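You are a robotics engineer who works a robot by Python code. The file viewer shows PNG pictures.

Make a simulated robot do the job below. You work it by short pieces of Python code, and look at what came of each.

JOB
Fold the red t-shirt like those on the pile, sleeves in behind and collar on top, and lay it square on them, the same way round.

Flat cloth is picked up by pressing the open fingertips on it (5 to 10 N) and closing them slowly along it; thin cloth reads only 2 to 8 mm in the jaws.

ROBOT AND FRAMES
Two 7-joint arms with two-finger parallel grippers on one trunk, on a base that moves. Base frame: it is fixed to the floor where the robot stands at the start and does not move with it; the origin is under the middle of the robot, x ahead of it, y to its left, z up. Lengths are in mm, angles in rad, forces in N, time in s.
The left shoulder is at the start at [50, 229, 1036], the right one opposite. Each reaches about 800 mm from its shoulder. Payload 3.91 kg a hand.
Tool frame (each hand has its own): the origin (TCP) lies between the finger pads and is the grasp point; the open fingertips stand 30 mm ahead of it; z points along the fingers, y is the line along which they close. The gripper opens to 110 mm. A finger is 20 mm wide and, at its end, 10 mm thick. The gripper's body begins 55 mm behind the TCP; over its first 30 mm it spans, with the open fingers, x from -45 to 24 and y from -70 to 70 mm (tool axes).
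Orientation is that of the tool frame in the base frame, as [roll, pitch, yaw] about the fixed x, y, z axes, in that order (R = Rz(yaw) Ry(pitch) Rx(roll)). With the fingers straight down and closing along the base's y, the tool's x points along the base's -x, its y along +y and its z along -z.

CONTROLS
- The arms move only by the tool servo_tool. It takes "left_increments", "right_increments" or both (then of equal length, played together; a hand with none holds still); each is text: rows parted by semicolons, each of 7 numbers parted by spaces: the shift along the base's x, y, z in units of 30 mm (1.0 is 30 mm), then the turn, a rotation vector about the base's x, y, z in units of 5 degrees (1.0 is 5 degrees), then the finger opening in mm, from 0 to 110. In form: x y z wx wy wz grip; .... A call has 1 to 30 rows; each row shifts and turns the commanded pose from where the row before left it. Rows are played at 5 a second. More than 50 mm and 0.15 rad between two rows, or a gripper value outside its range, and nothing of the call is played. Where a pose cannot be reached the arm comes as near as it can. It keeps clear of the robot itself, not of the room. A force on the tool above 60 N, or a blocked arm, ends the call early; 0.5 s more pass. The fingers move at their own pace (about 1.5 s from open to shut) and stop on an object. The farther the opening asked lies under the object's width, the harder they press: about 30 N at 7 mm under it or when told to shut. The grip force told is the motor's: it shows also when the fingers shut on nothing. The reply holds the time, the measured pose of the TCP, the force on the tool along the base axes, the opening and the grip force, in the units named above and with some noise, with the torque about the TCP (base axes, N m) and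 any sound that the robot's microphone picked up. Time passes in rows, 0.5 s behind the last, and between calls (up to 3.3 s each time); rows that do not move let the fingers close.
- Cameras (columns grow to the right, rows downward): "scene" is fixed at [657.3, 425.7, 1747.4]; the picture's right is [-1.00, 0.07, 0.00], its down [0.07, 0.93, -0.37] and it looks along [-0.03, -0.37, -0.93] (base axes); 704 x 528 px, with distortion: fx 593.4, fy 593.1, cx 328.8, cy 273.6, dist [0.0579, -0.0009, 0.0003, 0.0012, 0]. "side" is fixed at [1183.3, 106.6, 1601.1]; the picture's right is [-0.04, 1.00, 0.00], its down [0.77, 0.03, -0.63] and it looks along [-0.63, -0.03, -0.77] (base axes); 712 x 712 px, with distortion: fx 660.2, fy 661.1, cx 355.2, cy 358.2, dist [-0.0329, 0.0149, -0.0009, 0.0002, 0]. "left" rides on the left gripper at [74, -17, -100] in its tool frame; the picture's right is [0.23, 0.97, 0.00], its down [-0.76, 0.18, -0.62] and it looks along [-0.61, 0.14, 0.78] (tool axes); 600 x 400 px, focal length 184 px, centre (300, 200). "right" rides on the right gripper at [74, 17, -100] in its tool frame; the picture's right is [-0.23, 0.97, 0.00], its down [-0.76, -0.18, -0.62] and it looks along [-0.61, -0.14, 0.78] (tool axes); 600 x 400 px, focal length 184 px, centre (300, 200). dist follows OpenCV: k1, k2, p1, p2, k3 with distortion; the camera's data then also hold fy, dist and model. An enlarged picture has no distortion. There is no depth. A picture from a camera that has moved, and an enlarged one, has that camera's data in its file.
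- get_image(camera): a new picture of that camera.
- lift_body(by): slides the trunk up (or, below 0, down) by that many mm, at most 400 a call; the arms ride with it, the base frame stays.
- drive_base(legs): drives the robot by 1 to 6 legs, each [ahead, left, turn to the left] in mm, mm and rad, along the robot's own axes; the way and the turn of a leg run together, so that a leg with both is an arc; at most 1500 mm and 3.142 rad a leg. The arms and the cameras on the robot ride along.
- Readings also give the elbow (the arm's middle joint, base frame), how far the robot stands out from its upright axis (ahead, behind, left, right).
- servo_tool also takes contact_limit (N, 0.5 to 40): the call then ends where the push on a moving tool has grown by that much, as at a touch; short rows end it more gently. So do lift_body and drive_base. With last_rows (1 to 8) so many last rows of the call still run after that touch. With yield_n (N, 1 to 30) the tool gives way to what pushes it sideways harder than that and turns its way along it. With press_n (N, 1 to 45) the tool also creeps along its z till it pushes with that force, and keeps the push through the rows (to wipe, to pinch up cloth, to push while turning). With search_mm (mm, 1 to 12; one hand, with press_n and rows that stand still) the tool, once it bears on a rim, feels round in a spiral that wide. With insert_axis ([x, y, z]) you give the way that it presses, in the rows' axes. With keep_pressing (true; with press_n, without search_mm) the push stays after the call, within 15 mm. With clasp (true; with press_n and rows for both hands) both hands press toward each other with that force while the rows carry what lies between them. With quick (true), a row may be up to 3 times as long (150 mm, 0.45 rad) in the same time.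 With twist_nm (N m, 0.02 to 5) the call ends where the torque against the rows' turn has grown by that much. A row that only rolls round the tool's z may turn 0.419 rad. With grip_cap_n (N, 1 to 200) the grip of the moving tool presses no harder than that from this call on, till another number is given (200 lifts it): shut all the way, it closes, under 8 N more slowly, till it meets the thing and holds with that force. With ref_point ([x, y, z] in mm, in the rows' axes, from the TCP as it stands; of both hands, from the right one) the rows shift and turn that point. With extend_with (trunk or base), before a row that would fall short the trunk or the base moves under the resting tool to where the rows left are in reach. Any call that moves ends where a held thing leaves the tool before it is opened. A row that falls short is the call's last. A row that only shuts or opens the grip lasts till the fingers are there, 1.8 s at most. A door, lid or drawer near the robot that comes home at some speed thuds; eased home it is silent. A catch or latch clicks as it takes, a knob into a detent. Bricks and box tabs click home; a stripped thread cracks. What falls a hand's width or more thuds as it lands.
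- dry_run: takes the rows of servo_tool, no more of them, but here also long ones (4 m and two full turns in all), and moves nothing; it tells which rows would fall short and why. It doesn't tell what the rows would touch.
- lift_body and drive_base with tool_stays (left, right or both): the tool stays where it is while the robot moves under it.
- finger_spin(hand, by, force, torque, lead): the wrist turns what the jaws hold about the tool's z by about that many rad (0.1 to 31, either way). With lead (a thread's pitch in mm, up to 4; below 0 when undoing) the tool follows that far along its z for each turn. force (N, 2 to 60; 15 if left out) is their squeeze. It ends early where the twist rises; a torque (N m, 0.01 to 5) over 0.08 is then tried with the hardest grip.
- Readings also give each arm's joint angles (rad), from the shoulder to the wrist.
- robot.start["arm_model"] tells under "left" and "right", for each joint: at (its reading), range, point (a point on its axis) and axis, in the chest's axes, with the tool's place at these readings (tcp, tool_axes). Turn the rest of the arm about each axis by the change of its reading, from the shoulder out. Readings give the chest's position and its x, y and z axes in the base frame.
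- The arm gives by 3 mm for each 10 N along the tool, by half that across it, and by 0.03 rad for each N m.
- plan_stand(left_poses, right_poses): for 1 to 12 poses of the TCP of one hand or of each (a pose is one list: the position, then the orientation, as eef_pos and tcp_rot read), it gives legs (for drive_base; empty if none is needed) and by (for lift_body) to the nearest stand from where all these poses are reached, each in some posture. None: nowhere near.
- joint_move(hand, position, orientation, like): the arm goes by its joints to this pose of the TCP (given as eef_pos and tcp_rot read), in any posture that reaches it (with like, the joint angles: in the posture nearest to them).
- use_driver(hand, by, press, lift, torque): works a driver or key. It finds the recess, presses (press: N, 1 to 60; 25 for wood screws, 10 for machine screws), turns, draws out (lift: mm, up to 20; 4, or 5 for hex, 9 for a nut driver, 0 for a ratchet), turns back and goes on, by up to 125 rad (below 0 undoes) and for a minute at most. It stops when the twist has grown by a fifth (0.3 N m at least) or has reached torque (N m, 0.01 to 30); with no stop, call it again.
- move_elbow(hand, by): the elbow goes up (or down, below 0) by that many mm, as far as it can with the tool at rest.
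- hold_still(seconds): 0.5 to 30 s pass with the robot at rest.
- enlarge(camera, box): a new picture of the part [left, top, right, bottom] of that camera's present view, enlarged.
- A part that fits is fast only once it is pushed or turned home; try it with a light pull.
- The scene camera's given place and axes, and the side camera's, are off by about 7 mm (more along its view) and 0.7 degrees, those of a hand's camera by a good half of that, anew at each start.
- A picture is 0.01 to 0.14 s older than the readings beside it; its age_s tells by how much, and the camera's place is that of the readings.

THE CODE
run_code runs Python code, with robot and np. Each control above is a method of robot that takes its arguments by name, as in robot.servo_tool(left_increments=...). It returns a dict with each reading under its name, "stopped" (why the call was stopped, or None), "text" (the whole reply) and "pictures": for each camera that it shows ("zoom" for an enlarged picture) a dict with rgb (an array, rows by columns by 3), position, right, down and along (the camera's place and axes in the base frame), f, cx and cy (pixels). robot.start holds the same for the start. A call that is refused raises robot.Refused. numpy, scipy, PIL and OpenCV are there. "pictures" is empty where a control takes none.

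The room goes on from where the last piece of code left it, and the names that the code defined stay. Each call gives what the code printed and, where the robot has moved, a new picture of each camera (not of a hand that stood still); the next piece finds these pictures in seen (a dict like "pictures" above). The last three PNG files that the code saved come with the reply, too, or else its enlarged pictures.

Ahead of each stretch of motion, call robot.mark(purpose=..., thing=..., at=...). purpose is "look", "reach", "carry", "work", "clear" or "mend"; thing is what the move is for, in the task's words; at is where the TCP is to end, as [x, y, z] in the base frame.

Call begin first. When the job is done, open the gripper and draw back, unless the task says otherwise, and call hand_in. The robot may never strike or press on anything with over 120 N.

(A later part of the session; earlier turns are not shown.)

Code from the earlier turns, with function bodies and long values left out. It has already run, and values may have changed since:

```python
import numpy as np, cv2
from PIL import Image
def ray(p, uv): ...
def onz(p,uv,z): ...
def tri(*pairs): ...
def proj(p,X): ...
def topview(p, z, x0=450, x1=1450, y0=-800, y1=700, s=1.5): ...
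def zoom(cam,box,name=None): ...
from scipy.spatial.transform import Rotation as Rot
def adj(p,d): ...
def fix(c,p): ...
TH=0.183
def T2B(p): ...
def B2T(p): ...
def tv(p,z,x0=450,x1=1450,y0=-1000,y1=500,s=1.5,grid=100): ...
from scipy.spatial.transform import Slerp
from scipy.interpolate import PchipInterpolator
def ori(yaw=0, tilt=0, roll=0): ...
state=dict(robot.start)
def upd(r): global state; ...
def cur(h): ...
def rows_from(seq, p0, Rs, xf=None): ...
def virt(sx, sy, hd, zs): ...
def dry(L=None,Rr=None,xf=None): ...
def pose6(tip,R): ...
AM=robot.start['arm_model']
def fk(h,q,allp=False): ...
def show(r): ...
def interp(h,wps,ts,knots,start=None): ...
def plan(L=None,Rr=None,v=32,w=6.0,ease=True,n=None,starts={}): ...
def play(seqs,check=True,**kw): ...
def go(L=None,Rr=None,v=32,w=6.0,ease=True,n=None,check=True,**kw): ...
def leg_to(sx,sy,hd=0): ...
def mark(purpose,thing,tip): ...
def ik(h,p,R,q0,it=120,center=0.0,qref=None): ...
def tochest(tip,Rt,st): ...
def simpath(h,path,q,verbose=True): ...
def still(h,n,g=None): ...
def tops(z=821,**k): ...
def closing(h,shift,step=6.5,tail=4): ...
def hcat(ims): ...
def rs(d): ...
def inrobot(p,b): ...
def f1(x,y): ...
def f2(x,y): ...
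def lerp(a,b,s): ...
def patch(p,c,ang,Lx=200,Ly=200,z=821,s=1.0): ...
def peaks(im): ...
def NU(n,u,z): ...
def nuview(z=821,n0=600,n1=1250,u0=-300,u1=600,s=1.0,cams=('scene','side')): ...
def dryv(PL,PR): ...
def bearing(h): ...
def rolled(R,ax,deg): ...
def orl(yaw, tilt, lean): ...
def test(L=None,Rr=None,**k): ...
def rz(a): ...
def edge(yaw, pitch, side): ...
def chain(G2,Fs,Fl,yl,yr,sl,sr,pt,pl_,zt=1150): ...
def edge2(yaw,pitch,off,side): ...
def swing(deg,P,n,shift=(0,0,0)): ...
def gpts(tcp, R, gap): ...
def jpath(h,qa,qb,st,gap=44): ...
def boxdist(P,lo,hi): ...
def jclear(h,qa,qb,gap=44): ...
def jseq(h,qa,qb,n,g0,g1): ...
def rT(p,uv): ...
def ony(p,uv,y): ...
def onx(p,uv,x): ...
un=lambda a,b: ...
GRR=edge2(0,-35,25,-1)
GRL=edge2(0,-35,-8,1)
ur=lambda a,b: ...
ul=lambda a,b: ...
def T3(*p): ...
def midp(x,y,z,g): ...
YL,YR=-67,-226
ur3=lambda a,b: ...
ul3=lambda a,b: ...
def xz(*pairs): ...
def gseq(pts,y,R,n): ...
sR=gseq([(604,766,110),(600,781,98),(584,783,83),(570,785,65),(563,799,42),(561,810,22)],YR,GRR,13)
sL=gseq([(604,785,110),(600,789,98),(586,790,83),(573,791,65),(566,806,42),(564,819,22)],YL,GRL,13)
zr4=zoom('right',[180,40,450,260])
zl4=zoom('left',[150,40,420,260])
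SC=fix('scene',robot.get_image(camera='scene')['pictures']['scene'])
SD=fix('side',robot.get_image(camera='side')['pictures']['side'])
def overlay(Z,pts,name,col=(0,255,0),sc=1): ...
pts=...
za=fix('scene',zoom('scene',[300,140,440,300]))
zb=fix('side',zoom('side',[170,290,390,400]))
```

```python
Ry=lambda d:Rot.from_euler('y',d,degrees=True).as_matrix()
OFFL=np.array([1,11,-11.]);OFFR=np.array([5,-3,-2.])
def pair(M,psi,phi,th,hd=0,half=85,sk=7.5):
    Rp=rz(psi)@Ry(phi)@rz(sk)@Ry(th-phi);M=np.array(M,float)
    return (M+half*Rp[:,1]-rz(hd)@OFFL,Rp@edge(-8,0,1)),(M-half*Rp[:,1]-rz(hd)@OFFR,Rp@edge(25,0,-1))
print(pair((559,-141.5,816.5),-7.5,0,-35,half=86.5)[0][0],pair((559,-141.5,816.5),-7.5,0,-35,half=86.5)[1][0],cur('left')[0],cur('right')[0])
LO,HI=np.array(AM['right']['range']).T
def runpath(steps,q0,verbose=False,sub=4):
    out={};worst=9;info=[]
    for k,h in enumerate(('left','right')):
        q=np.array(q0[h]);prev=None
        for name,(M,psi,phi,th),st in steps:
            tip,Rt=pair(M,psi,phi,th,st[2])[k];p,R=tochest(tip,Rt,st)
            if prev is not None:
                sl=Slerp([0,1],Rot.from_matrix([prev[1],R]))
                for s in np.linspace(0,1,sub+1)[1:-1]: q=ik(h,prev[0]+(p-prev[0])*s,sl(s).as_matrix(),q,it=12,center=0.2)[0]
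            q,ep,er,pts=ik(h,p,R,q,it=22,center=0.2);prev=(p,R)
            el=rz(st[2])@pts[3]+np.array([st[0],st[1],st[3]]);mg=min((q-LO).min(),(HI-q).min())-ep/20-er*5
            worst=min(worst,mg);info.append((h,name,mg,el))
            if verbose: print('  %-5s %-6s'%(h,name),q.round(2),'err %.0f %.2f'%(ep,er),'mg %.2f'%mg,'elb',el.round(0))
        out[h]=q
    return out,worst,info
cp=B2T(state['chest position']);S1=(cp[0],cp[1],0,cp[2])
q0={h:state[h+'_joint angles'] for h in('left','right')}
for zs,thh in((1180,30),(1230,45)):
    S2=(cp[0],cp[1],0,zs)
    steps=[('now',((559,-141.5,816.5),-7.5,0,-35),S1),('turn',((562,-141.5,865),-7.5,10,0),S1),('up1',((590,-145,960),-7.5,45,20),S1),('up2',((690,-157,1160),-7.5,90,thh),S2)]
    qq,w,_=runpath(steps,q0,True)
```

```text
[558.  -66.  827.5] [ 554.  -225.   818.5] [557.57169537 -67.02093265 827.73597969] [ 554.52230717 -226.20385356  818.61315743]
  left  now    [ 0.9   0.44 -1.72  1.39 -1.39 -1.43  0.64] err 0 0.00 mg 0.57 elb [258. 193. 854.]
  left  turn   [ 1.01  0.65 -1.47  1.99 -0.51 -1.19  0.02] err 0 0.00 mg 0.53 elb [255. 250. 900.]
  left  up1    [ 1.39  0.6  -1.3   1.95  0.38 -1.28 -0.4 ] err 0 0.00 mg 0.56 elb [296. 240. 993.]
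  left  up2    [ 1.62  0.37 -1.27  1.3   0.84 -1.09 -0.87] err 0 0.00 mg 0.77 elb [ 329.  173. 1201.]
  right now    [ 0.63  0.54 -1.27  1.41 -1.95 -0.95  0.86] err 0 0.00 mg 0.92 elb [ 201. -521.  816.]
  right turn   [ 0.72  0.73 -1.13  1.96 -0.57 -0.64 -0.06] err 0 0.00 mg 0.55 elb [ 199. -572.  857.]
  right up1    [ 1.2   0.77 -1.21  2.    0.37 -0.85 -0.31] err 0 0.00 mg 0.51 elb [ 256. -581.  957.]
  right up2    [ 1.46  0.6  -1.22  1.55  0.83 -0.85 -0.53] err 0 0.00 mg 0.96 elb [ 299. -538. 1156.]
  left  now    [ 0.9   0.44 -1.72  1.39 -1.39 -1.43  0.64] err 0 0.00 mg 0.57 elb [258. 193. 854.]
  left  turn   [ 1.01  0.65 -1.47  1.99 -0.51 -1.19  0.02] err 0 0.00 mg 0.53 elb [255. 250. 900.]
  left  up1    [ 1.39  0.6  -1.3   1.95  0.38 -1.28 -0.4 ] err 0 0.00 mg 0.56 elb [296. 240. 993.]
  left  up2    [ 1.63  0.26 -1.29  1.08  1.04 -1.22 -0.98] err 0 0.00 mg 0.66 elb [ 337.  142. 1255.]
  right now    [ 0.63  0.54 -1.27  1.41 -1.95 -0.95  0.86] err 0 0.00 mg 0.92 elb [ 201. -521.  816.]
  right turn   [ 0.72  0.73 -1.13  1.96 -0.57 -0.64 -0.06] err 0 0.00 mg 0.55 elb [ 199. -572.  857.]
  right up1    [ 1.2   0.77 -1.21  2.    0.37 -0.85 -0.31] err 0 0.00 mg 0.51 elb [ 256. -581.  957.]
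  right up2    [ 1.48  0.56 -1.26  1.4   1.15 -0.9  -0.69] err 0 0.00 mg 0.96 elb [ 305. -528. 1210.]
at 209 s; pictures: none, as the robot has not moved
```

```python
import itertools,time
t0=time.time()
def laysteps(st,thh=35,thl=26):
    sx,sy,hd,zs=st
    rel=np.array([690-S1[0],-157-S1[1]]);c=np.array([sx,sy])+rz(hd)[:2,:2]@rel
    return [('carry',((c[0],c[1],1160),-7.5+hd,90,thh),st),
            ('hang',((793,-805,1135),-89,90,thh),st),
            ('mid',((793,-660,1030),-89,55,thh),st),
            ('lay',((793,-557,874),-89,20,thl),st),
            ('out',((793,-470,912),-89,20,thl),st)]
S2=(S1[0],S1[1],0,1180)
qq,_,_=runpath([('now',((559,-141.5,816.5),-7.5,0,-35),S1),('turn',((562,-141.5,865),-7.5,10,0),S1),('up1',((590,-145,960),-7.5,45,20),S1),('up2',((690,-157,1160),-7.5,90,35),S2)],q0)
res=[]
for sx,sy,hd,zs in itertools.product((300,340),(-220,-300,-380),(-35,-50,-65,-80),(1180,)):
    st=(sx,sy,hd,zs);_,w,info=runpath(laysteps(st),qq,sub=3)
    wi=min(info,key=lambda a:a[2]);res.append((round(w,2),st,wi[0],wi[1],'elbR ymin',round(min(a[3][1] for a in info if a[0]=='right'))))
res.sort(reverse=True)
for r_ in res: print(*r_)
print(time.time()-t0)
```

```text
0.03 (340, -300, -50, 1180) right out elbR ymin -791
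-0.67 (300, -300, -50, 1180) right out elbR ymin -791
-0.97 (340, -300, -35, 1180) left hang elbR ymin -809
-1.04 (340, -220, -50, 1180) left hang elbR ymin -711
-1.73 (300, -220, -65, 1180) right out elbR ymin -671
-2.25 (340, -300, -65, 1180) right out elbR ymin -751
-2.77 (300, -380, -35, 1180) right out elbR ymin -878
-3.22 (340, -220, -80, 1180) right out elbR ymin -601
-3.41 (340, -380, -50, 1180) right out elbR ymin -871
-4.13 (340, -380, -35, 1180) right out elbR ymin -878
-4.93 (340, -300, -80, 1180) right out elbR ymin -681
-5.61 (340, -380, -65, 1180) right out elbR ymin -831
-5.89 (340, -220, -35, 1180) left hang elbR ymin -739
-5.89 (340, -380, -80, 1180) right out elbR ymin -761
-6.35 (300, -380, -50, 1180) right out elbR ymin -871
-6.49 (300, -300, -65, 1180) left lay elbR ymin -751
-7.14 (300, -220, -35, 1180) left hang elbR ymin -728
-7.48 (300, -220, -80, 1180) right out elbR ymin -601
-8.9 (300, -300, -80, 1180) right out elbR ymin -681
-9.2 (300, -380, -65, 1180) right out elbR ymin -831
-9.82 (300, -380, -80, 1180) right out elbR ymin -761
-10.22 (340, -220, -65, 1180) left out elbR ymin -671
-50.94 (300, -300, -35, 1180) left lay elbR ymin -798
-51.24 (300, -220, -50, 1180) left mid elbR ymin -711
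4.312938451766968
at 209 s; pictures: none, as the robot has not moved
```

```python
_=runpath(laysteps((340,-300,-50,1180)),qq,True)
print()
_=runpath(laysteps((340,-300,-65,1180)),qq,True)
print(np.round(AM['right']['point']),AM['right']['tcp'])
```

```text
left  carry  [ 1.67  0.33 -1.28  1.21  0.95 -1.15 -0.92] err 0 0.00 mg 0.73 elb [ 802. -366. 1214.]
  left  hang   [ 1.57  0.37 -1.13  0.95  1.53 -1.   -1.9 ] err 0 0.00 mg 0.78 elb [ 811. -355. 1187.]
  left  mid    [ 1.26  0.94 -1.16  1.71  1.39 -0.79 -1.59] err 0 0.00 mg 0.81 elb [ 854. -183. 1127.]
  left  lay    [ 0.76  1.22 -1.23  1.81  1.81 -0.13 -2.19] err 0 0.00 mg 0.70 elb [ 824.  -77. 1095.]
  left  out    [-0.33  1.41 -0.11  2.    2.22 -0.24 -2.62] err 0 0.00 mg 0.38 elb [ 783.    4. 1125.]
  right carry  [ 1.5   0.58 -1.23  1.5   0.97 -0.88 -0.6 ] err 0 0.00 mg 0.99 elb [ 251. -791. 1167.]
  right hang   [ 1.55  0.32 -1.4   1.7   0.49 -1.57  0.23] err 0 0.00 mg 0.44 elb [ 330. -766. 1178.]
  right mid    [ 1.48  0.1  -1.67  1.86  0.4  -1.74  0.57] err 0 0.00 mg 0.27 elb [ 386. -730. 1151.]
  right lay    [ 1.09 -0.19 -1.94  1.58  0.   -1.84  0.63] err 0 0.00 mg 0.17 elb [ 425. -639. 1035.]
  right out    [ 0.79 -0.34 -1.73  1.54 -0.36 -1.97  0.3 ] err 0 0.00 mg 0.04 elb [ 419. -560.  976.]

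  left  carry  [ 1.67  0.33 -1.28  1.21  0.95 -1.15 -0.92] err 0 0.00 mg 0.73 elb [ 769. -484. 1214.]
  left  hang   [ 1.51  0.86 -1.13  1.35  1.48 -1.   -1.68] err 0 0.00 mg 1.01 elb [ 863. -349. 1176.]
  left  mid    [ 1.19  1.42 -1.16  1.95  1.43 -0.66 -1.48] err 0 0.00 mg 0.56 elb [ 870. -176. 1164.]
  left  lay    [ 1.9   1.67 -2.56  1.97  1.21  0.14 -1.53] err 0 0.00 mg 0.00 elb [ 844. -106. 1158.]
  left  out    [ 1.12  1.94 -1.85  2.11  0.64  0.29 -0.98] err 0 0.00 mg 0.40 elb [ 799.  -44. 1217.]
  right carry  [ 1.5   0.58 -1.23  1.5   0.97 -0.88 -0.6 ] err 0 0.00 mg 0.99 elb [ 127. -751. 1167.]
  right hang   [ 1.57 -0.03 -1.42  1.41  0.5  -1.39  0.15] err 0 0.00 mg 0.37 elb [ 311. -710. 1183.]
  right mid    [ 1.44 -0.17 -1.64  1.64  0.35 -1.58  0.43] err 0 0.00 mg 0.23 elb [ 345. -683. 1138.]
  right lay    [ 0.89 -0.35 -1.84  1.4  -0.23 -1.63  0.38] err 0 0.00 mg 0.05 elb [ 358. -587.  996.]
  right out    [ 0.44 -0.4  -1.64  1.41 -0.71 -1.66  0.01] err 37 0.06 mg -2.19 elb [ 330. -490.  929.]
[[  50. -165.    0.]
 [  50. -229.    0.]
 [ 114. -259.   61.]
 [ 272. -310.  202.]
 [ 338. -241.  227.]
 [ 452.  -75.  254.]
 [ 452.  -75.  199.]] [452.6, -76.0, 64.4]
at 209 s; pictures: none, as the robot has not moved
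```

```python
def runpath(steps,q0,verbose=False,sub=4):
    out={};worst=9;info=[]
    for k,h in enumerate(('left','right')):
        q=np.array(q0[h]);prev=None
        for name,a,st in steps:
            tip,Rt=pair(*a[:4],st[2])[k]
            if len(a)>4: tip=tip-a[4]*Rt[:,2]
            p,R=tochest(tip,Rt,st)
            if prev is not None:
                sl=Slerp([0,1],Rot.from_matrix([prev[1],R]))
                for s in np.linspace(0,1,sub+1)[1:-1]: q=ik(h,prev[0]+(p-prev[0])*s,sl(s).as_matrix(),q,it=12,center=0.1)[0]
            q,ep,er,pts=ik(h,p,R,q,it=20,center=0.1);prev=(p,R)
            m=np.minimum(q-LO,HI-q);m[3]=min(m[3],q[3]-0.45)
            el=rz(st[2])@pts[3]+np.array([st[0],st[1],st[3]]);mg=m.min()-ep/20-er*5
            worst=min(worst,mg);info.append((h,name,mg,el))
            if verbose: print('  %-5s %-6s'%(h,name),q.round(2),'err %.0f %.2f'%(ep,er),'mg %.2f'%mg,'elb',el.round(0))
        out[h]=q
    return out,worst,info
def laysteps(st,thh=20,thl=26):
    sx,sy,hd,zs=st
    rel=np.array([690-S1[0],-157-S1[1]]);c=np.array([sx,sy])+rz(hd)[:2,:2]@rel
    return [('carry',((c[0],c[1],1160),-7.5+hd,90,thh),st),
            ('hang',((793,-805,1135),-89,90,thh),st),
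            ('mid',((793,-660,1030),-89,55,(thh+thl)/2),st),
            ('lay',((793,-557,874),-89,20,thl),st),
            ('out',((793,-557,880),-89,20,thl,100),st)]
def legx(st):
    fw=60+max(0,st[3]-1100)*0.9;a=np.radians(-st[2]);return st[0]+fw*np.cos(a)+190*np.sin(a)
res=[]
for zs in (1080,1130):
  S2=(S1[0],S1[1],0,zs)
  qq,_,_=runpath([('now',((559,-141.5,816.5),-7.5,0,-35),S1),('turn',((562,-141.5,865),-7.5,10,0),S1),('up1',((590,-145,960),-7.5,45,15),S1),('up2',((690,-157,1160),-7.5,90,20),S2)],q0)
  for sx,sy,hd in itertools.product((300,330,355),(-180,-210,-240,-270,-300),(-40,-48,-56,-64,-72)):
    st=(sx,sy,hd,zs);_,w,info=runpath(laysteps(st),qq,sub=3)
    wi=min(info,key=lambda a:a[2]);res.append((round(w,2),st,wi[0],wi[1],'elbR ymin',round(min(a[3][1] for a in info if a[0]=='right')),'leg x',round(legx(st))))
res.sort(reverse=True)
for r_ in res[:25]: print(*r_)
```

```text
0.22 (330, -180, -64, 1130) right out elbR ymin -634 leg x 539
0.19 (355, -180, -72, 1130) right lay elbR ymin -601 leg x 563
0.18 (355, -180, -64, 1130) right out elbR ymin -634 leg x 564
0.18 (355, -180, -72, 1080) right lay elbR ymin -603 leg x 554
0.16 (330, -210, -64, 1130) right out elbR ymin -664 leg x 539
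0.14 (355, -210, -72, 1130) right lay elbR ymin -631 leg x 563
0.12 (300, -210, -64, 1130) right lay elbR ymin -664 leg x 509
0.11 (355, -210, -64, 1130) right out elbR ymin -664 leg x 564
0.11 (355, -210, -72, 1080) right out elbR ymin -633 leg x 554
0.11 (330, -180, -72, 1130) right lay elbR ymin -601 leg x 538
0.1 (355, -180, -64, 1080) right out elbR ymin -635 leg x 552
0.1 (330, -180, -72, 1080) right hang elbR ymin -603 leg x 529
0.1 (330, -240, -64, 1130) right out elbR ymin -694 leg x 539
0.1 (300, -210, -64, 1080) right out elbR ymin -665 leg x 497
0.09 (355, -240, -72, 1130) right out elbR ymin -661 leg x 563
0.08 (330, -180, -64, 1080) left hang elbR ymin -635 leg x 527
0.08 (330, -210, -64, 1080) right out elbR ymin -665 leg x 527
0.07 (330, -210, -72, 1130) right lay elbR ymin -631 leg x 538
0.07 (300, -240, -56, 1130) right out elbR ymin -719 leg x 506
0.06 (330, -210, -56, 1130) right out elbR ymin -689 leg x 536
0.06 (300, -240, -64, 1130) right out elbR ymin -694 leg x 509
0.05 (355, -240, -64, 1130) right out elbR ymin -694 leg x 564
0.05 (330, -210, -72, 1080) right out elbR ymin -633 leg x 529
0.05 (330, -270, -64, 1130) right out elbR ymin -724 leg x 539
0.03 (355, -240, -72, 1080) right out elbR ymin -663 leg x 554
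at 209 s; pictures: none, as the robot has not moved
```

```python
res=[]
for zs in (1130,1170):
  S2=(S1[0],S1[1],0,zs)
  qq,_,_=runpath([('now',((559,-141.5,816.5),-7.5,0,-35),S1),('turn',((562,-141.5,865),-7.5,10,0),S1),('up1',((590,-145,960),-7.5,45,15),S1),('up2',((690,-157,1160),-7.5,90,20),S2)],q0)
  for sx,sy,hd in itertools.product((315,335),(-140,-160,-180,-200),(-60,-65,-70,-75,-80)):
    st=(sx,sy,hd,zs);_,w,info=runpath(laysteps(st),qq,sub=3)
    wi=min(info,key=lambda a:a[2]);res.append((round(w,2),st,wi[0],wi[1],'leg x',round(legx(st))))
res.sort(reverse=True)
for r_ in res[:14]: print(*r_)
_=runpath(laysteps((335,-170,-68,1150)),qq,True)
```

```text
0.25 (335, -180, -65, 1170) right lay leg x 559
0.23 (335, -180, -65, 1130) right out leg x 544
0.22 (335, -200, -60, 1170) right out leg x 561
0.2 (315, -200, -60, 1170) left hang leg x 541
0.18 (335, -160, -65, 1170) left hang leg x 559
0.18 (335, -160, -70, 1130) right hang leg x 543
0.18 (335, -200, -65, 1130) right out leg x 544
0.18 (315, -180, -65, 1170) right lay leg x 539
0.18 (315, -180, -65, 1130) left hang leg x 524
0.16 (335, -140, -70, 1170) right hang leg x 556
0.16 (335, -180, -70, 1130) right lay leg x 543
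0.16 (315, -200, -65, 1170) right lay leg x 539
0.16 (315, -200, -65, 1130) right lay leg x 524
0.15 (335, -140, -70, 1130) left hang leg x 543
  left  carry  [ 1.67  0.43 -1.36  1.39  0.73 -0.96 -0.73] err 0 0.00 mg 0.83 elb [ 778. -356. 1182.]
  left  hang   [ 1.57  0.59 -1.2   0.83  1.71 -0.69 -2.07] err 0 0.00 mg 0.38 elb [ 812. -320. 1158.]
  left  mid    [ 1.37  1.17 -1.35  1.65  1.34 -0.45 -1.46] err 0 0.00 mg 0.86 elb [ 875. -153. 1127.]
  left  lay    [ 0.75  1.38 -1.18  1.82  0.6  -0.11 -0.8 ] err 0 0.00 mg 0.69 elb [ 867.  -72. 1098.]
  left  out    [ 0.98  1.73 -1.46  2.07 -0.47 -0.    0.34] err 0 0.00 mg 0.44 elb [ 844.    8. 1169.]
  right carry  [ 1.42  0.6  -1.19  1.62  0.6  -0.82 -0.45] err 0 0.00 mg 0.90 elb [  91. -607. 1119.]
  right hang   [ 1.49 -0.15 -1.29  0.95  0.19 -1.03 -0.12] err 0 0.00 mg 0.26 elb [ 314. -559. 1130.]
  right mid    [ 1.28 -0.11 -1.45  1.4   0.04 -1.31  0.08] err 0 0.00 mg 0.30 elb [ 300. -555. 1066.]
  right lay    [ 1.01 -0.2  -1.66  1.37 -0.17 -1.35  0.24] err 0 0.00 mg 0.21 elb [ 310. -507.  988.]
  right out    [ 0.95 -0.15 -1.65  1.75 -0.23 -1.68  0.15] err 0 0.00 mg 0.25 elb [ 295. -505.  971.]
at 209 s; pictures: none, as the robot has not moved
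```

```python
def dry_steps(steps):
    P=[[],[]]
    for name,a,st in steps:
        for k in(0,1):
            tip,Rt=pair(*a[:4],st[2])[k]
            if len(a)>4: tip=tip-a[4]*Rt[:,2]
            P[k].append((name,tip,Rt,st))
    dryv(*P)
for st in ((335,-180,-65,1140),(330,-200,-60,1140),(335,-170,-68,1140),(330,-220,-56,1140)):
    S2=(S1[0],S1[1],0,st[3])
    up=[('turn',((562,-141.5,865),-7.5,10,0),S1),('up1',((590,-145,960),-7.5,45,15),S1),('up2',((690,-157,1160),-7.5,90,20),S2)]
    print(st);dry_steps(up+laysteps(st))
```

```text
(335, -180, -65, 1140)
every row is in reach
(330, -200, -60, 1140)
every row is in reach
(335, -170, -68, 1140)
every row is in reach
(330, -220, -56, 1140)
every row is in reach
at 209 s; pictures: scene, side
```

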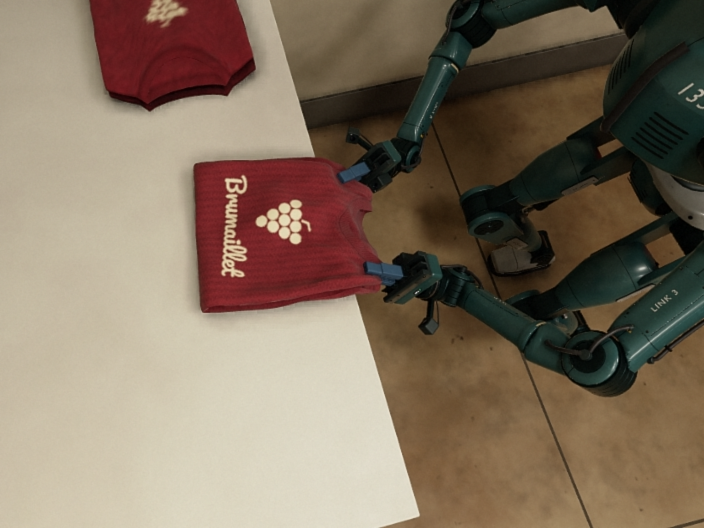

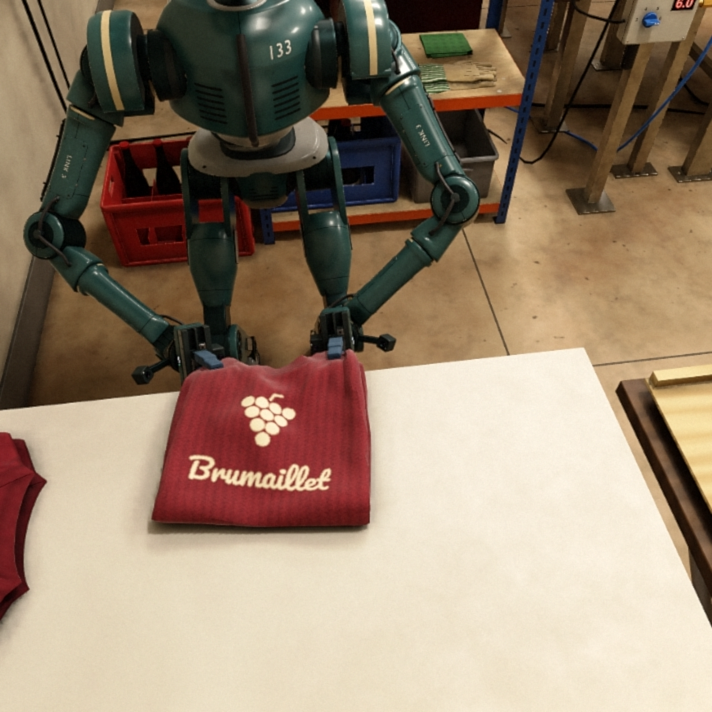

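```python
def gopair(lst,hd=0,g=(0,0),half=85,**k):
    W=[[],[]]
    for a in lst:
        pp=pair(*a[:4],hd,half=half)
        for i in(0,1): W[i].append((pp[i][0],pp[i][1],g[i]))
    return go(W[0],W[1],**k)
mark('carry','folded red t-shirt onto the pile',(793,-557,845))
r=gopair([((560,-141.5,850),-7.5,5,-18),((576,-143,910),-7.5,25,3),((622,-148,990),-7.5,55,18),((682,-155,1062),-7.5,80,22)],v=22,w=5)
if r is not None and not r['stopped']:
    r=show(robot.lift_body(by=105))
```

```text
t 213.8 stopped: None
  left tip [ 690.8  -82.  1084.2] z [ 0.91 -0.19 -0.38] y [ 0.35 -0.15  0.92] F [-0.6 -0.6 -1. ] gap 7.6 gf 13.3 q [ 1.78  0.44 -1.46  1.4   0.83 -0.98 -0.68] elb [ 315.  193. 1098.]
  right tip [ 668.4 -235.3 1053.4] z [ 0.88  0.37 -0.28] y [-0.36  0.16 -0.92] F [0.1 0.7 0. ] gap 9.6 gf 26.9 q [ 1.51  0.62 -1.23  1.61  0.74 -0.82 -0.49] elb [ 297. -543. 1026.]
  base [ -16.  -146.7] 0.17 chest z 1035.1 out [720.0, 300.0, 410.0, 470.0]
t 215.8 stopped: None
  left tip [ 691.   -81.8 1187.6] z [ 0.9  -0.19 -0.38] y [ 0.36 -0.16  0.92] F [-0.2 -0.8 -1.1] gap 7.6 gf 13.2 q [ 1.79  0.44 -1.48  1.4   0.83 -0.98 -0.67] elb [ 314.  193. 1204.]
  right tip [ 668.6 -235.2 1156.8] z [ 0.88  0.37 -0.28] y [-0.36  0.16 -0.92] F [0.2 0.7 0.2] gap 9.6 gf 27.2 q [ 1.51  0.63 -1.24  1.61  0.73 -0.82 -0.48] elb [ 297. -544. 1131.]
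  base [ -16.  -146.7] 0.17 chest z 1140.2 out [720.0, 300.0, 410.0, 470.0]
at 216 s; pictures: scene, right, left, side
```

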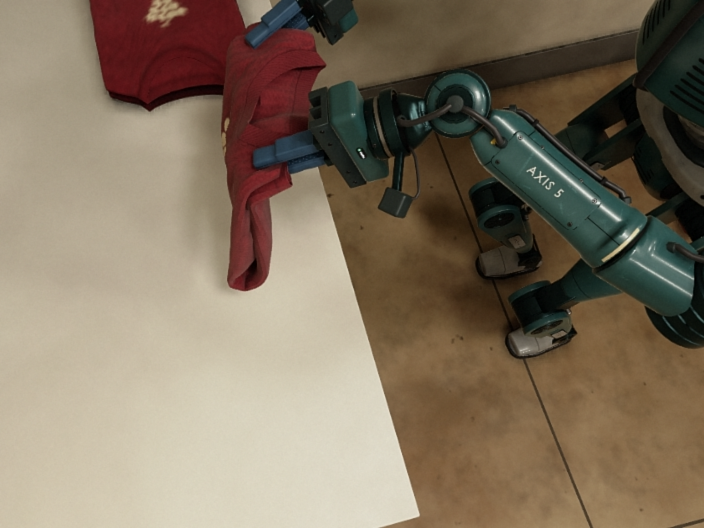

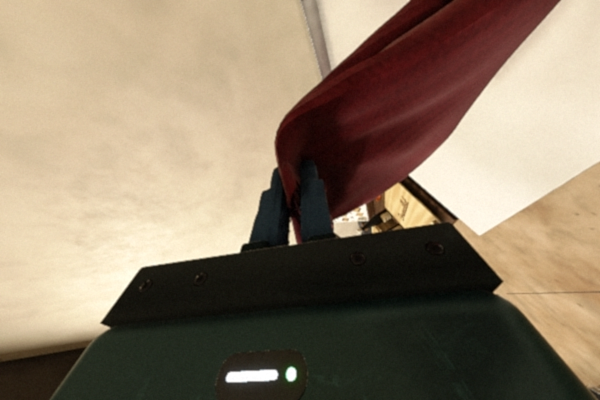

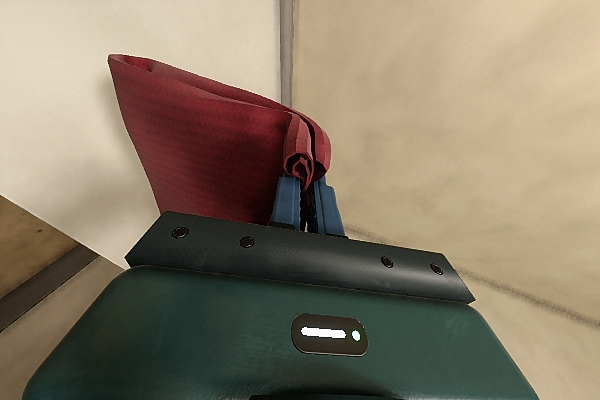

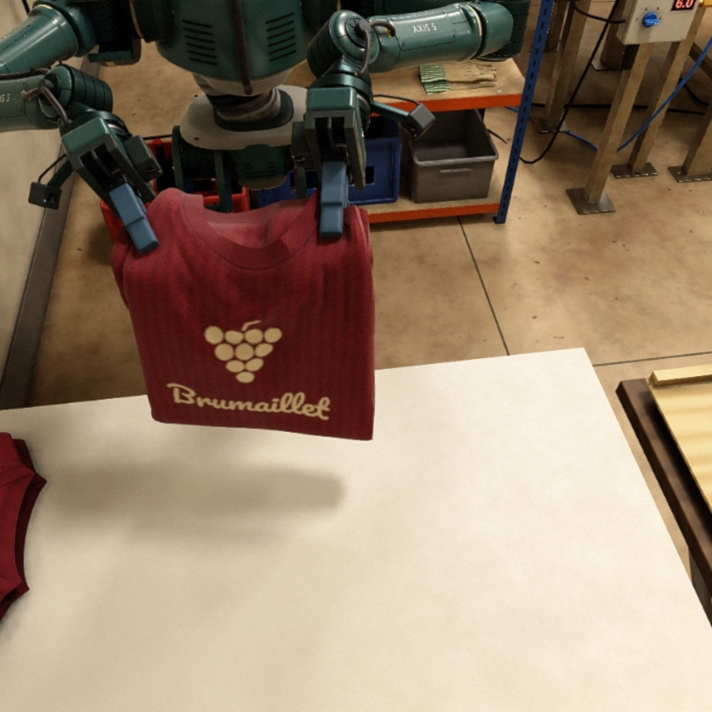

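```python
SC=fix('scene',seen['scene']);SD=fix('side',seen['side']);LC=fix('left',seen['left']);RC=fix('right',seen['right'])
print('L bottom',T3((SC,(246,288)),(SD,(372,438))),T3((SC,(246,288)),(LC,(112,57))),T3((SD,(372,438)),(LC,(112,57))))
print('R bottom',[tuple(int(a) for a in onx(SD,(154,419),x)) for x in(640,660,680,700,720)])
print('L tip',T3((SC,(253,158)),(SD,(329,235))),'R tip',T3((SC,(248,41)),(SD,(149,249))))
for h in('left','right'):
    p,R=cur(h);g=state[h+'_finger_gap'];up=R[:,1]*np.sign(R[2,1]);print(h,(p+up*(g/2+5)).round(0))
zoom('side',[90,150,400,460],'a.png');zoom('scene',[190,0,400,310],'b.png')
```

```text
L bottom (array([754., -32., 908.]), [3.6, 3.6]) (array([755., -53., 888.]), [9.2, 9.2]) (array([752., -43., 909.]), [14.2, 14.2])
R bottom [(640, -318, 835), (660, -310, 864), (680, -302, 892), (700, -295, 920), (720, -287, 948)]
L tip (array([ 703.,  -69., 1191.]), [0.1, 0.1]) R tip (array([ 675., -244., 1171.]), [1.7, 1.7])
left [ 694.  -83. 1196.]
right [ 672. -237. 1166.]
at 216 s; pictures: a.png, b.png
```

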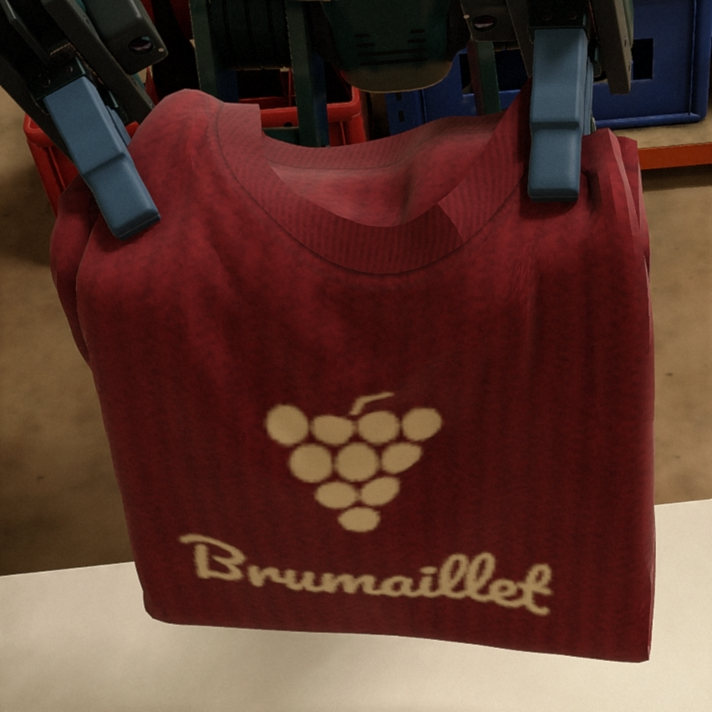

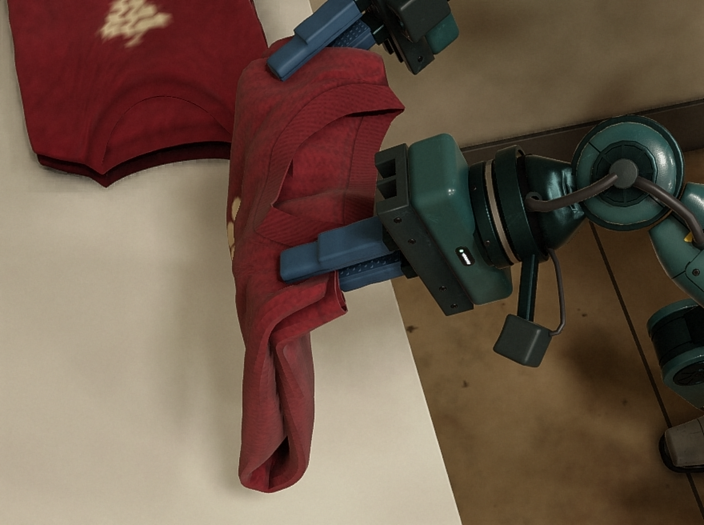

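```python
r=gopair([((679,0,1167),-22,82,22)],v=22,w=4)
if r is not None and not r['stopped']:
    r=show(robot.drive_base(legs=[leg_to(330,-190,-63)]))
```

```text
t 219.2 stopped: None
  left tip [ 707.1   67.1 1190.4] z [ 0.83 -0.42 -0.38] y [ 0.3  -0.25  0.92] F [-0.4 -0.4 -1.1] gap 7.6 gf 13.5 q [ 1.71  0.76 -1.36  1.26  1.51 -0.71 -1.6 ] elb [ 267.  280. 1180.]
  right tip [ 643.7  -76.3 1158.5] z [ 0.95  0.13 -0.28] y [-0.3   0.25 -0.92] F [-0.   0.5 -0.3] gap 9.6 gf 26.1 q [ 1.56  0.07 -1.3   1.41  0.32 -1.3  -0.08] elb [ 344. -381. 1144.]
  base [ -16.  -146.7] 0.17 chest z 1142.9 out [740.0, 300.0, 500.0, 300.0]
t 222.5 stopped: None
  left tip [ 845.6 -739.6 1191.1] z [ 0.   -0.92 -0.38] y [-0.09 -0.38  0.92] F [-0.5  0.2 -1.1] gap 7.6 gf 13.6 q [ 1.71  0.76 -1.36  1.26  1.51 -0.72 -1.59] elb [ 838. -252. 1180.]
  right tip [ 689.3 -747.2 1159. ] z [ 0.54 -0.79 -0.28] y [ 0.08  0.38 -0.92] F [0.8 0.8 0.6] gap 9.6 gf 26.5 q [ 1.56  0.07 -1.3   1.41  0.33 -1.3  -0.08] elb [ 283. -618. 1144.]
  base [ 323.1 -194.6] -63.2 chest z 1143.1 out [740.0, 300.0, 500.0, 300.0]
at 223 s; pictures: scene, right, left, side
```

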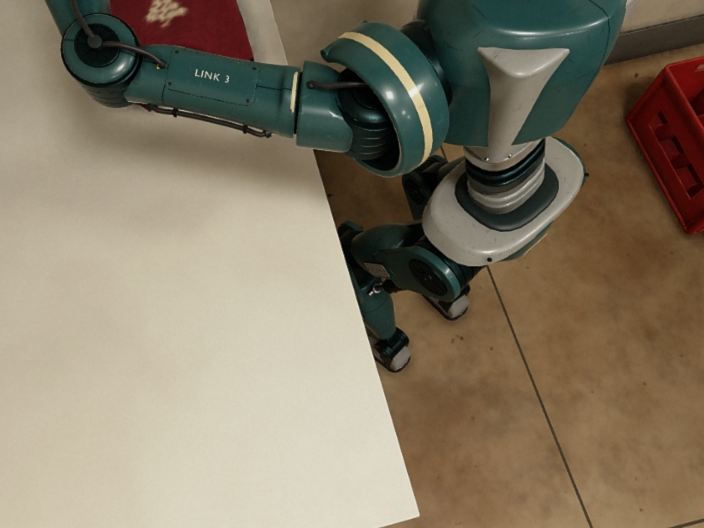

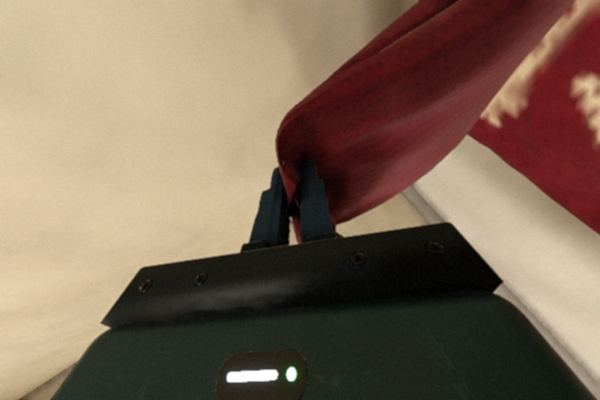

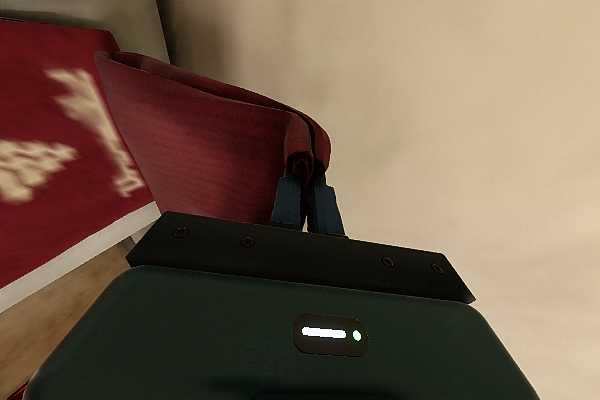

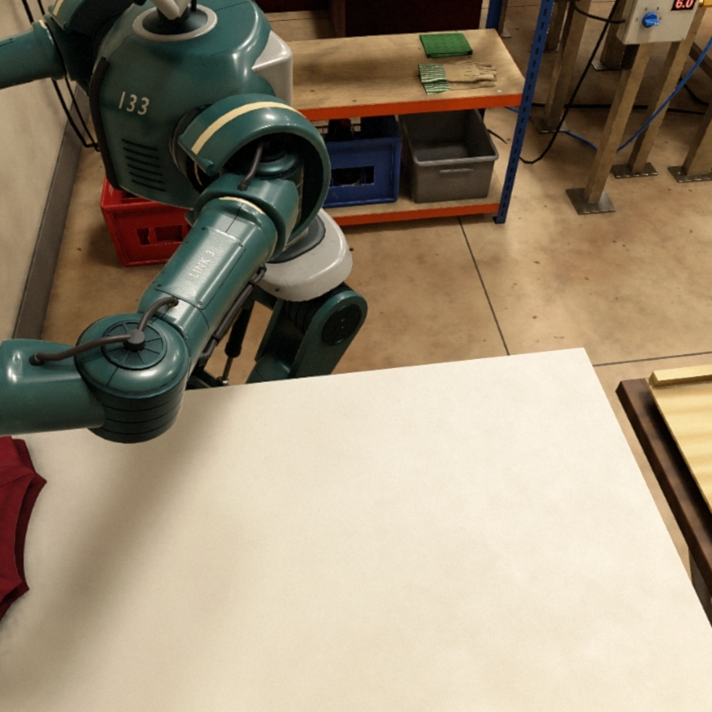

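```python
LC=fix('left',robot.get_image(camera='left')['pictures']['left']);RC=fix('right',robot.get_image(camera='right')['pictures']['right'])
a=tv(LC,848,x0=540,x1=1020,y0=-930,y1=-480,s=0.75,grid=50);b=tv(RC,848,x0=540,x1=1020,y0=-930,y1=-480,s=0.75,grid=50)
Image.fromarray(np.hstack([a,b])).save('a.png')
zl5=fix('left',zoom('left',[0,0,240,160],'b.png'));zl6=fix('left',zoom('left',[0,130,270,310],'c.png'))
print(B2T(LC['position']))
```

```text
[ 920.02596191 -613.62055999 1231.33888928]
at 225 s; pictures: a.png, b.png, c.png
```

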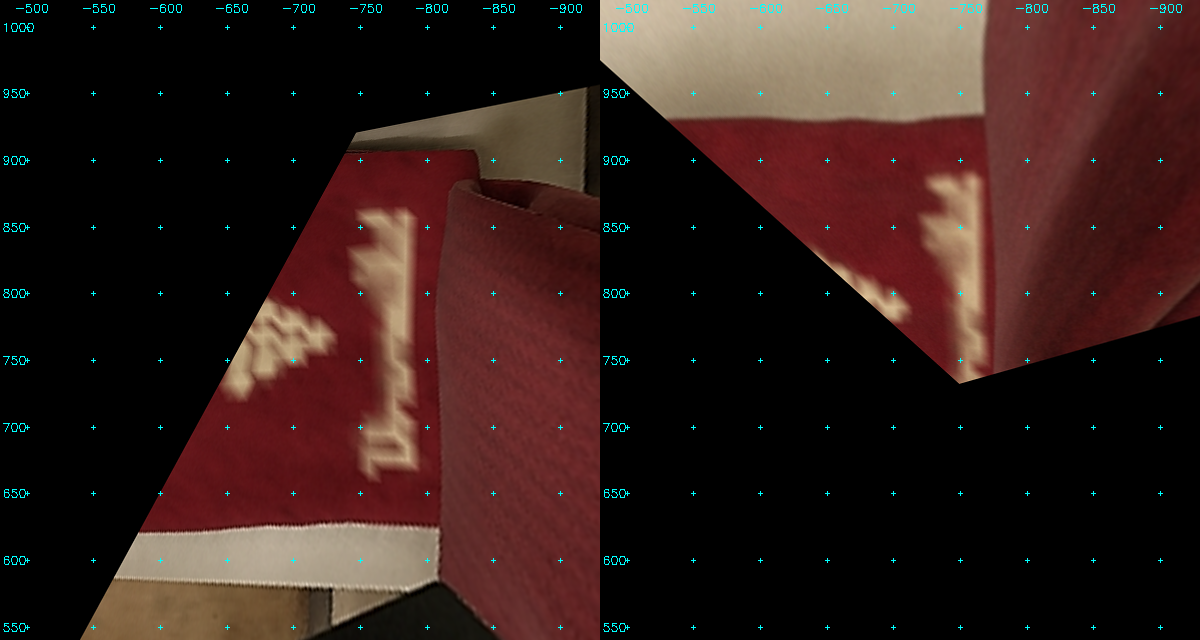

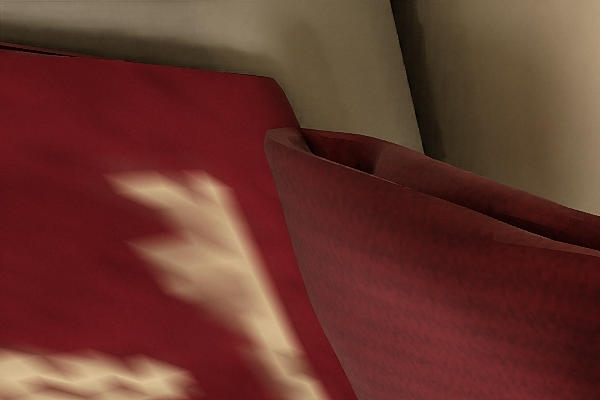

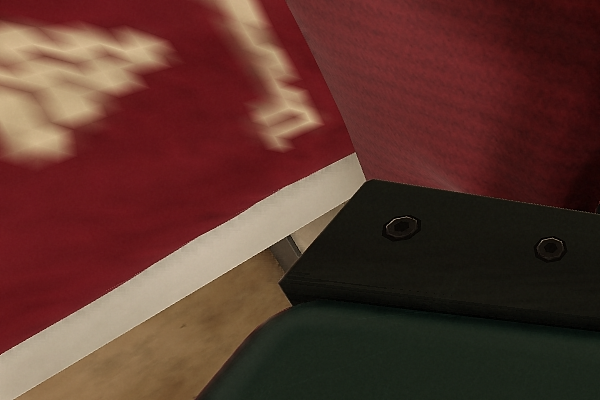

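```python
HD=np.degrees(state['robot x, y, heading'][2]-TH)
OFFL=np.array([9,15,-7.]);OFFR=np.array([3,-6,2.])
tl=cur('left')[0]+rz(HD)@OFFL;tr=cur('right')[0]+rz(HD)@OFFR
print(tl,tr,(tl+tr)/2,np.linalg.norm(tl-tr)/2,np.degrees(np.arctan2(tl[1]-tr[1],tl[0]-tr[0])))
pp=pair((tl+tr)/2,-86.5,82,22,HD,half=88.8);print(pp[0][0]-cur('left')[0],pp[1][0]-cur('right')[0])
Y0,Z0=-823,852
LAY=[((789,Y0+43,1140),-86.5,82,22),((789,Y0+42,Z0+260),-86.5,82,23),((789.5,Y0+70,Z0+231),-86.8,80,27),((790,Y0+118,Z0+187),-87.3,74,32),
     ((791,Y0+168,Z0+140),-88,62,35),((792,Y0+212,Z0+93),-88.5,46,34),((793,Y0+244,Z0+56),-89,30,31),((793,Y0+260,Z0+31),-89,18,28)]
cp=B2T(state['chest position']);S3=(cp[0],cp[1],HD,cp[2])
_=runpath([(str(i),a,S3) for i,a in enumerate(LAY)],{h:state[h+'_joint angles'] for h in('left','right')},True)
W=[[],[]]
for a in LAY:
    pp=pair(*a,HD,half=88.5)
    for i in(0,1): W[i].append((pp[i][0],pp[i][1],0))
test(W[0],W[1],v=22)
```

```text
[ 863.08251609 -740.84796522 1184.11465955] [ 685.33150054 -752.6291533  1161.00466981] [ 774.20700832 -746.73855926 1172.55966468] 89.81688531133074 3.791970036477386
[-1.09789545  1.09424639 -0.07706915] [ 1.09789545 -1.09424639  0.07706915]
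  left  0      [ 1.64  0.67 -1.34  1.09  1.59 -0.66 -1.75] err 0 0.00 mg 0.64 elb [ 826. -280. 1165.]
  left  1      [ 1.6   0.67 -1.35  1.11  1.57 -0.64 -1.75] err 0 0.00 mg 0.66 elb [ 827. -280. 1154.]
  left  2      [ 1.57  0.76 -1.37  1.24  1.52 -0.67 -1.66] err 0 0.00 mg 0.79 elb [ 839. -255. 1148.]
  left  3      [ 1.53  0.91 -1.41  1.43  1.46 -0.69 -1.55] err 0 0.00 mg 0.98 elb [ 854. -213. 1138.]
  left  4      [ 1.46  1.06 -1.44  1.62  1.39 -0.66 -1.46] err 0 0.00 mg 0.90 elb [ 862. -166. 1126.]
  left  5      [ 1.33  1.2  -1.46  1.76  1.29 -0.51 -1.38] err 0 0.00 mg 0.76 elb [ 863. -119. 1115.]
  left  6      [ 1.2   1.3  -1.48  1.82  1.19 -0.31 -1.32] err 0 0.00 mg 0.69 elb [ 859.  -87. 1108.]
  left  7      [ 1.05  1.33 -1.45  1.82  1.   -0.16 -1.17] err 0 0.00 mg 0.69 elb [ 855.  -73. 1099.]
  right 0      [ 1.53  0.02 -1.35  1.22  0.29 -1.16 -0.06] err 0 0.00 mg 0.42 elb [ 297. -610. 1134.]
  right 1      [ 1.49  0.03 -1.38  1.22  0.27 -1.14 -0.02] err 0 0.00 mg 0.43 elb [ 295. -611. 1122.]
  right 2      [ 1.46  0.03 -1.4   1.3   0.29 -1.2   0.03] err 0 0.00 mg 0.43 elb [ 295. -610. 1111.]
  right 3      [ 1.39  0.01 -1.43  1.4   0.3  -1.28  0.11] err 0 0.00 mg 0.41 elb [ 297. -605. 1091.]
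  right 4      [ 1.32 -0.02 -1.49  1.47  0.26 -1.34  0.2 ] err 0 0.00 mg 0.38 elb [ 304. -596. 1069.]
  right 5      [ 1.25 -0.07 -1.58  1.5   0.16 -1.38  0.28] err 0 0.00 mg 0.33 elb [ 314. -581. 1045.]
  right 6      [ 1.17 -0.13 -1.65  1.47  0.05 -1.43  0.31] err 0 0.00 mg 0.27 elb [ 324. -562. 1023.]
  right 7      [ 1.1  -0.16 -1.69  1.44 -0.04 -1.44  0.31] err 0 0.00 mg 0.24 elb [ 328. -548. 1004.]
21 every row is in reach
at 225 s; pictures: scene, side
```

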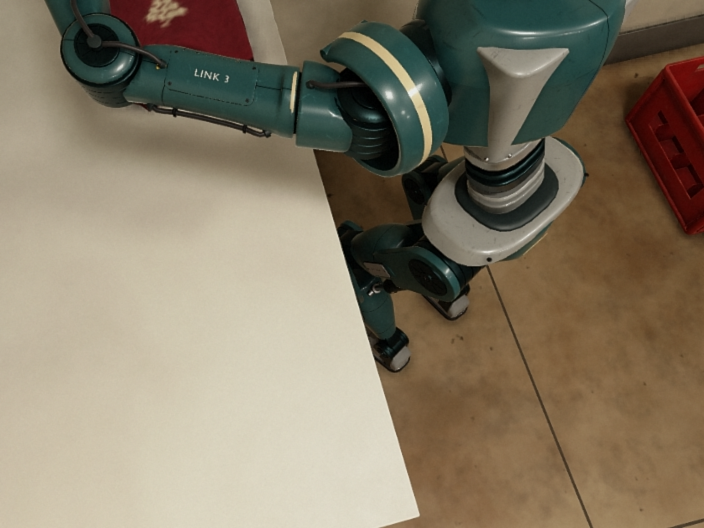

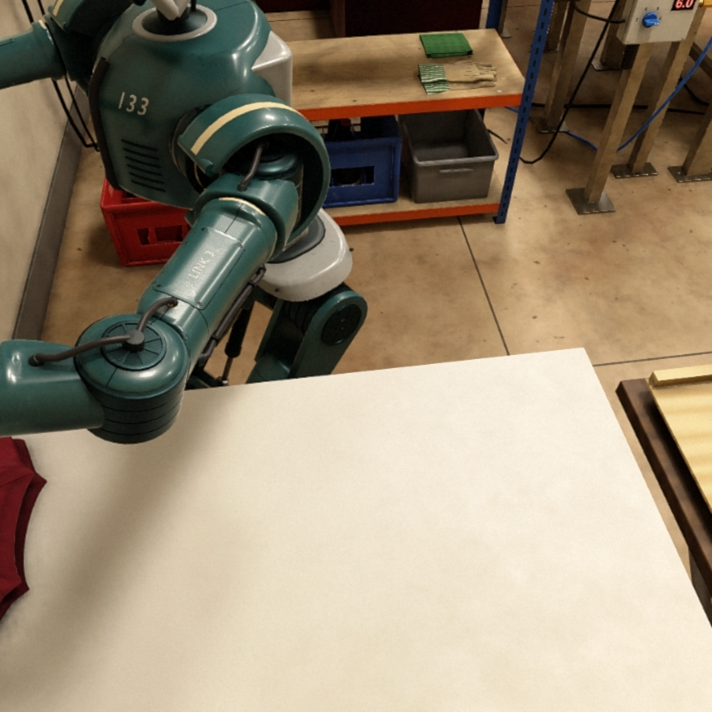

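```python
r=gopair([((788,Y0+46,1150),-86.5,82,22),((789,Y0+43,Z0+267),-86.5,82,23)],HD,half=89,v=13)
LC=fix('left',robot.get_image(camera='left')['pictures']['left']);RC=fix('right',robot.get_image(camera='right')['pictures']['right'])
a=tv(LC,858,x0=540,x1=1020,y0=-930,y1=-480,s=0.75,grid=50);b=tv(RC,850,x0=540,x1=1020,y0=-930,y1=-480,s=0.75,grid=50)
Image.fromarray(np.hstack([a,b])).save('a.png')
zl5=fix('left',zoom('left',[30,0,210,120],'b.png'))
```

```text
t 227.7 stopped: None
  left tip [ 859.6 -771.7 1137. ] z [-0.02 -0.92 -0.4 ] y [-0.09 -0.4   0.91] F [-0.5  0.1 -1.1] gap 7.6 gf 13.7 q [ 1.6   0.67 -1.32  1.09  1.58 -0.66 -1.77] elb [ 827. -280. 1155.]
  right tip [ 705.4 -781.8 1105. ] z [ 0.53 -0.79 -0.3 ] y [ 0.09  0.4  -0.91] F [0.6 0.8 0.3] gap 9.6 gf 27.0 q [ 1.48  0.04 -1.33  1.25  0.26 -1.16 -0.06] elb [ 294. -613. 1118.]
  base [ 323.3 -194.8] -63.2 chest z 1143.0 out [770.0, 300.0, 470.0, 300.0]
at 228 s; pictures: scene, right, left, side, a.png, b.png
```

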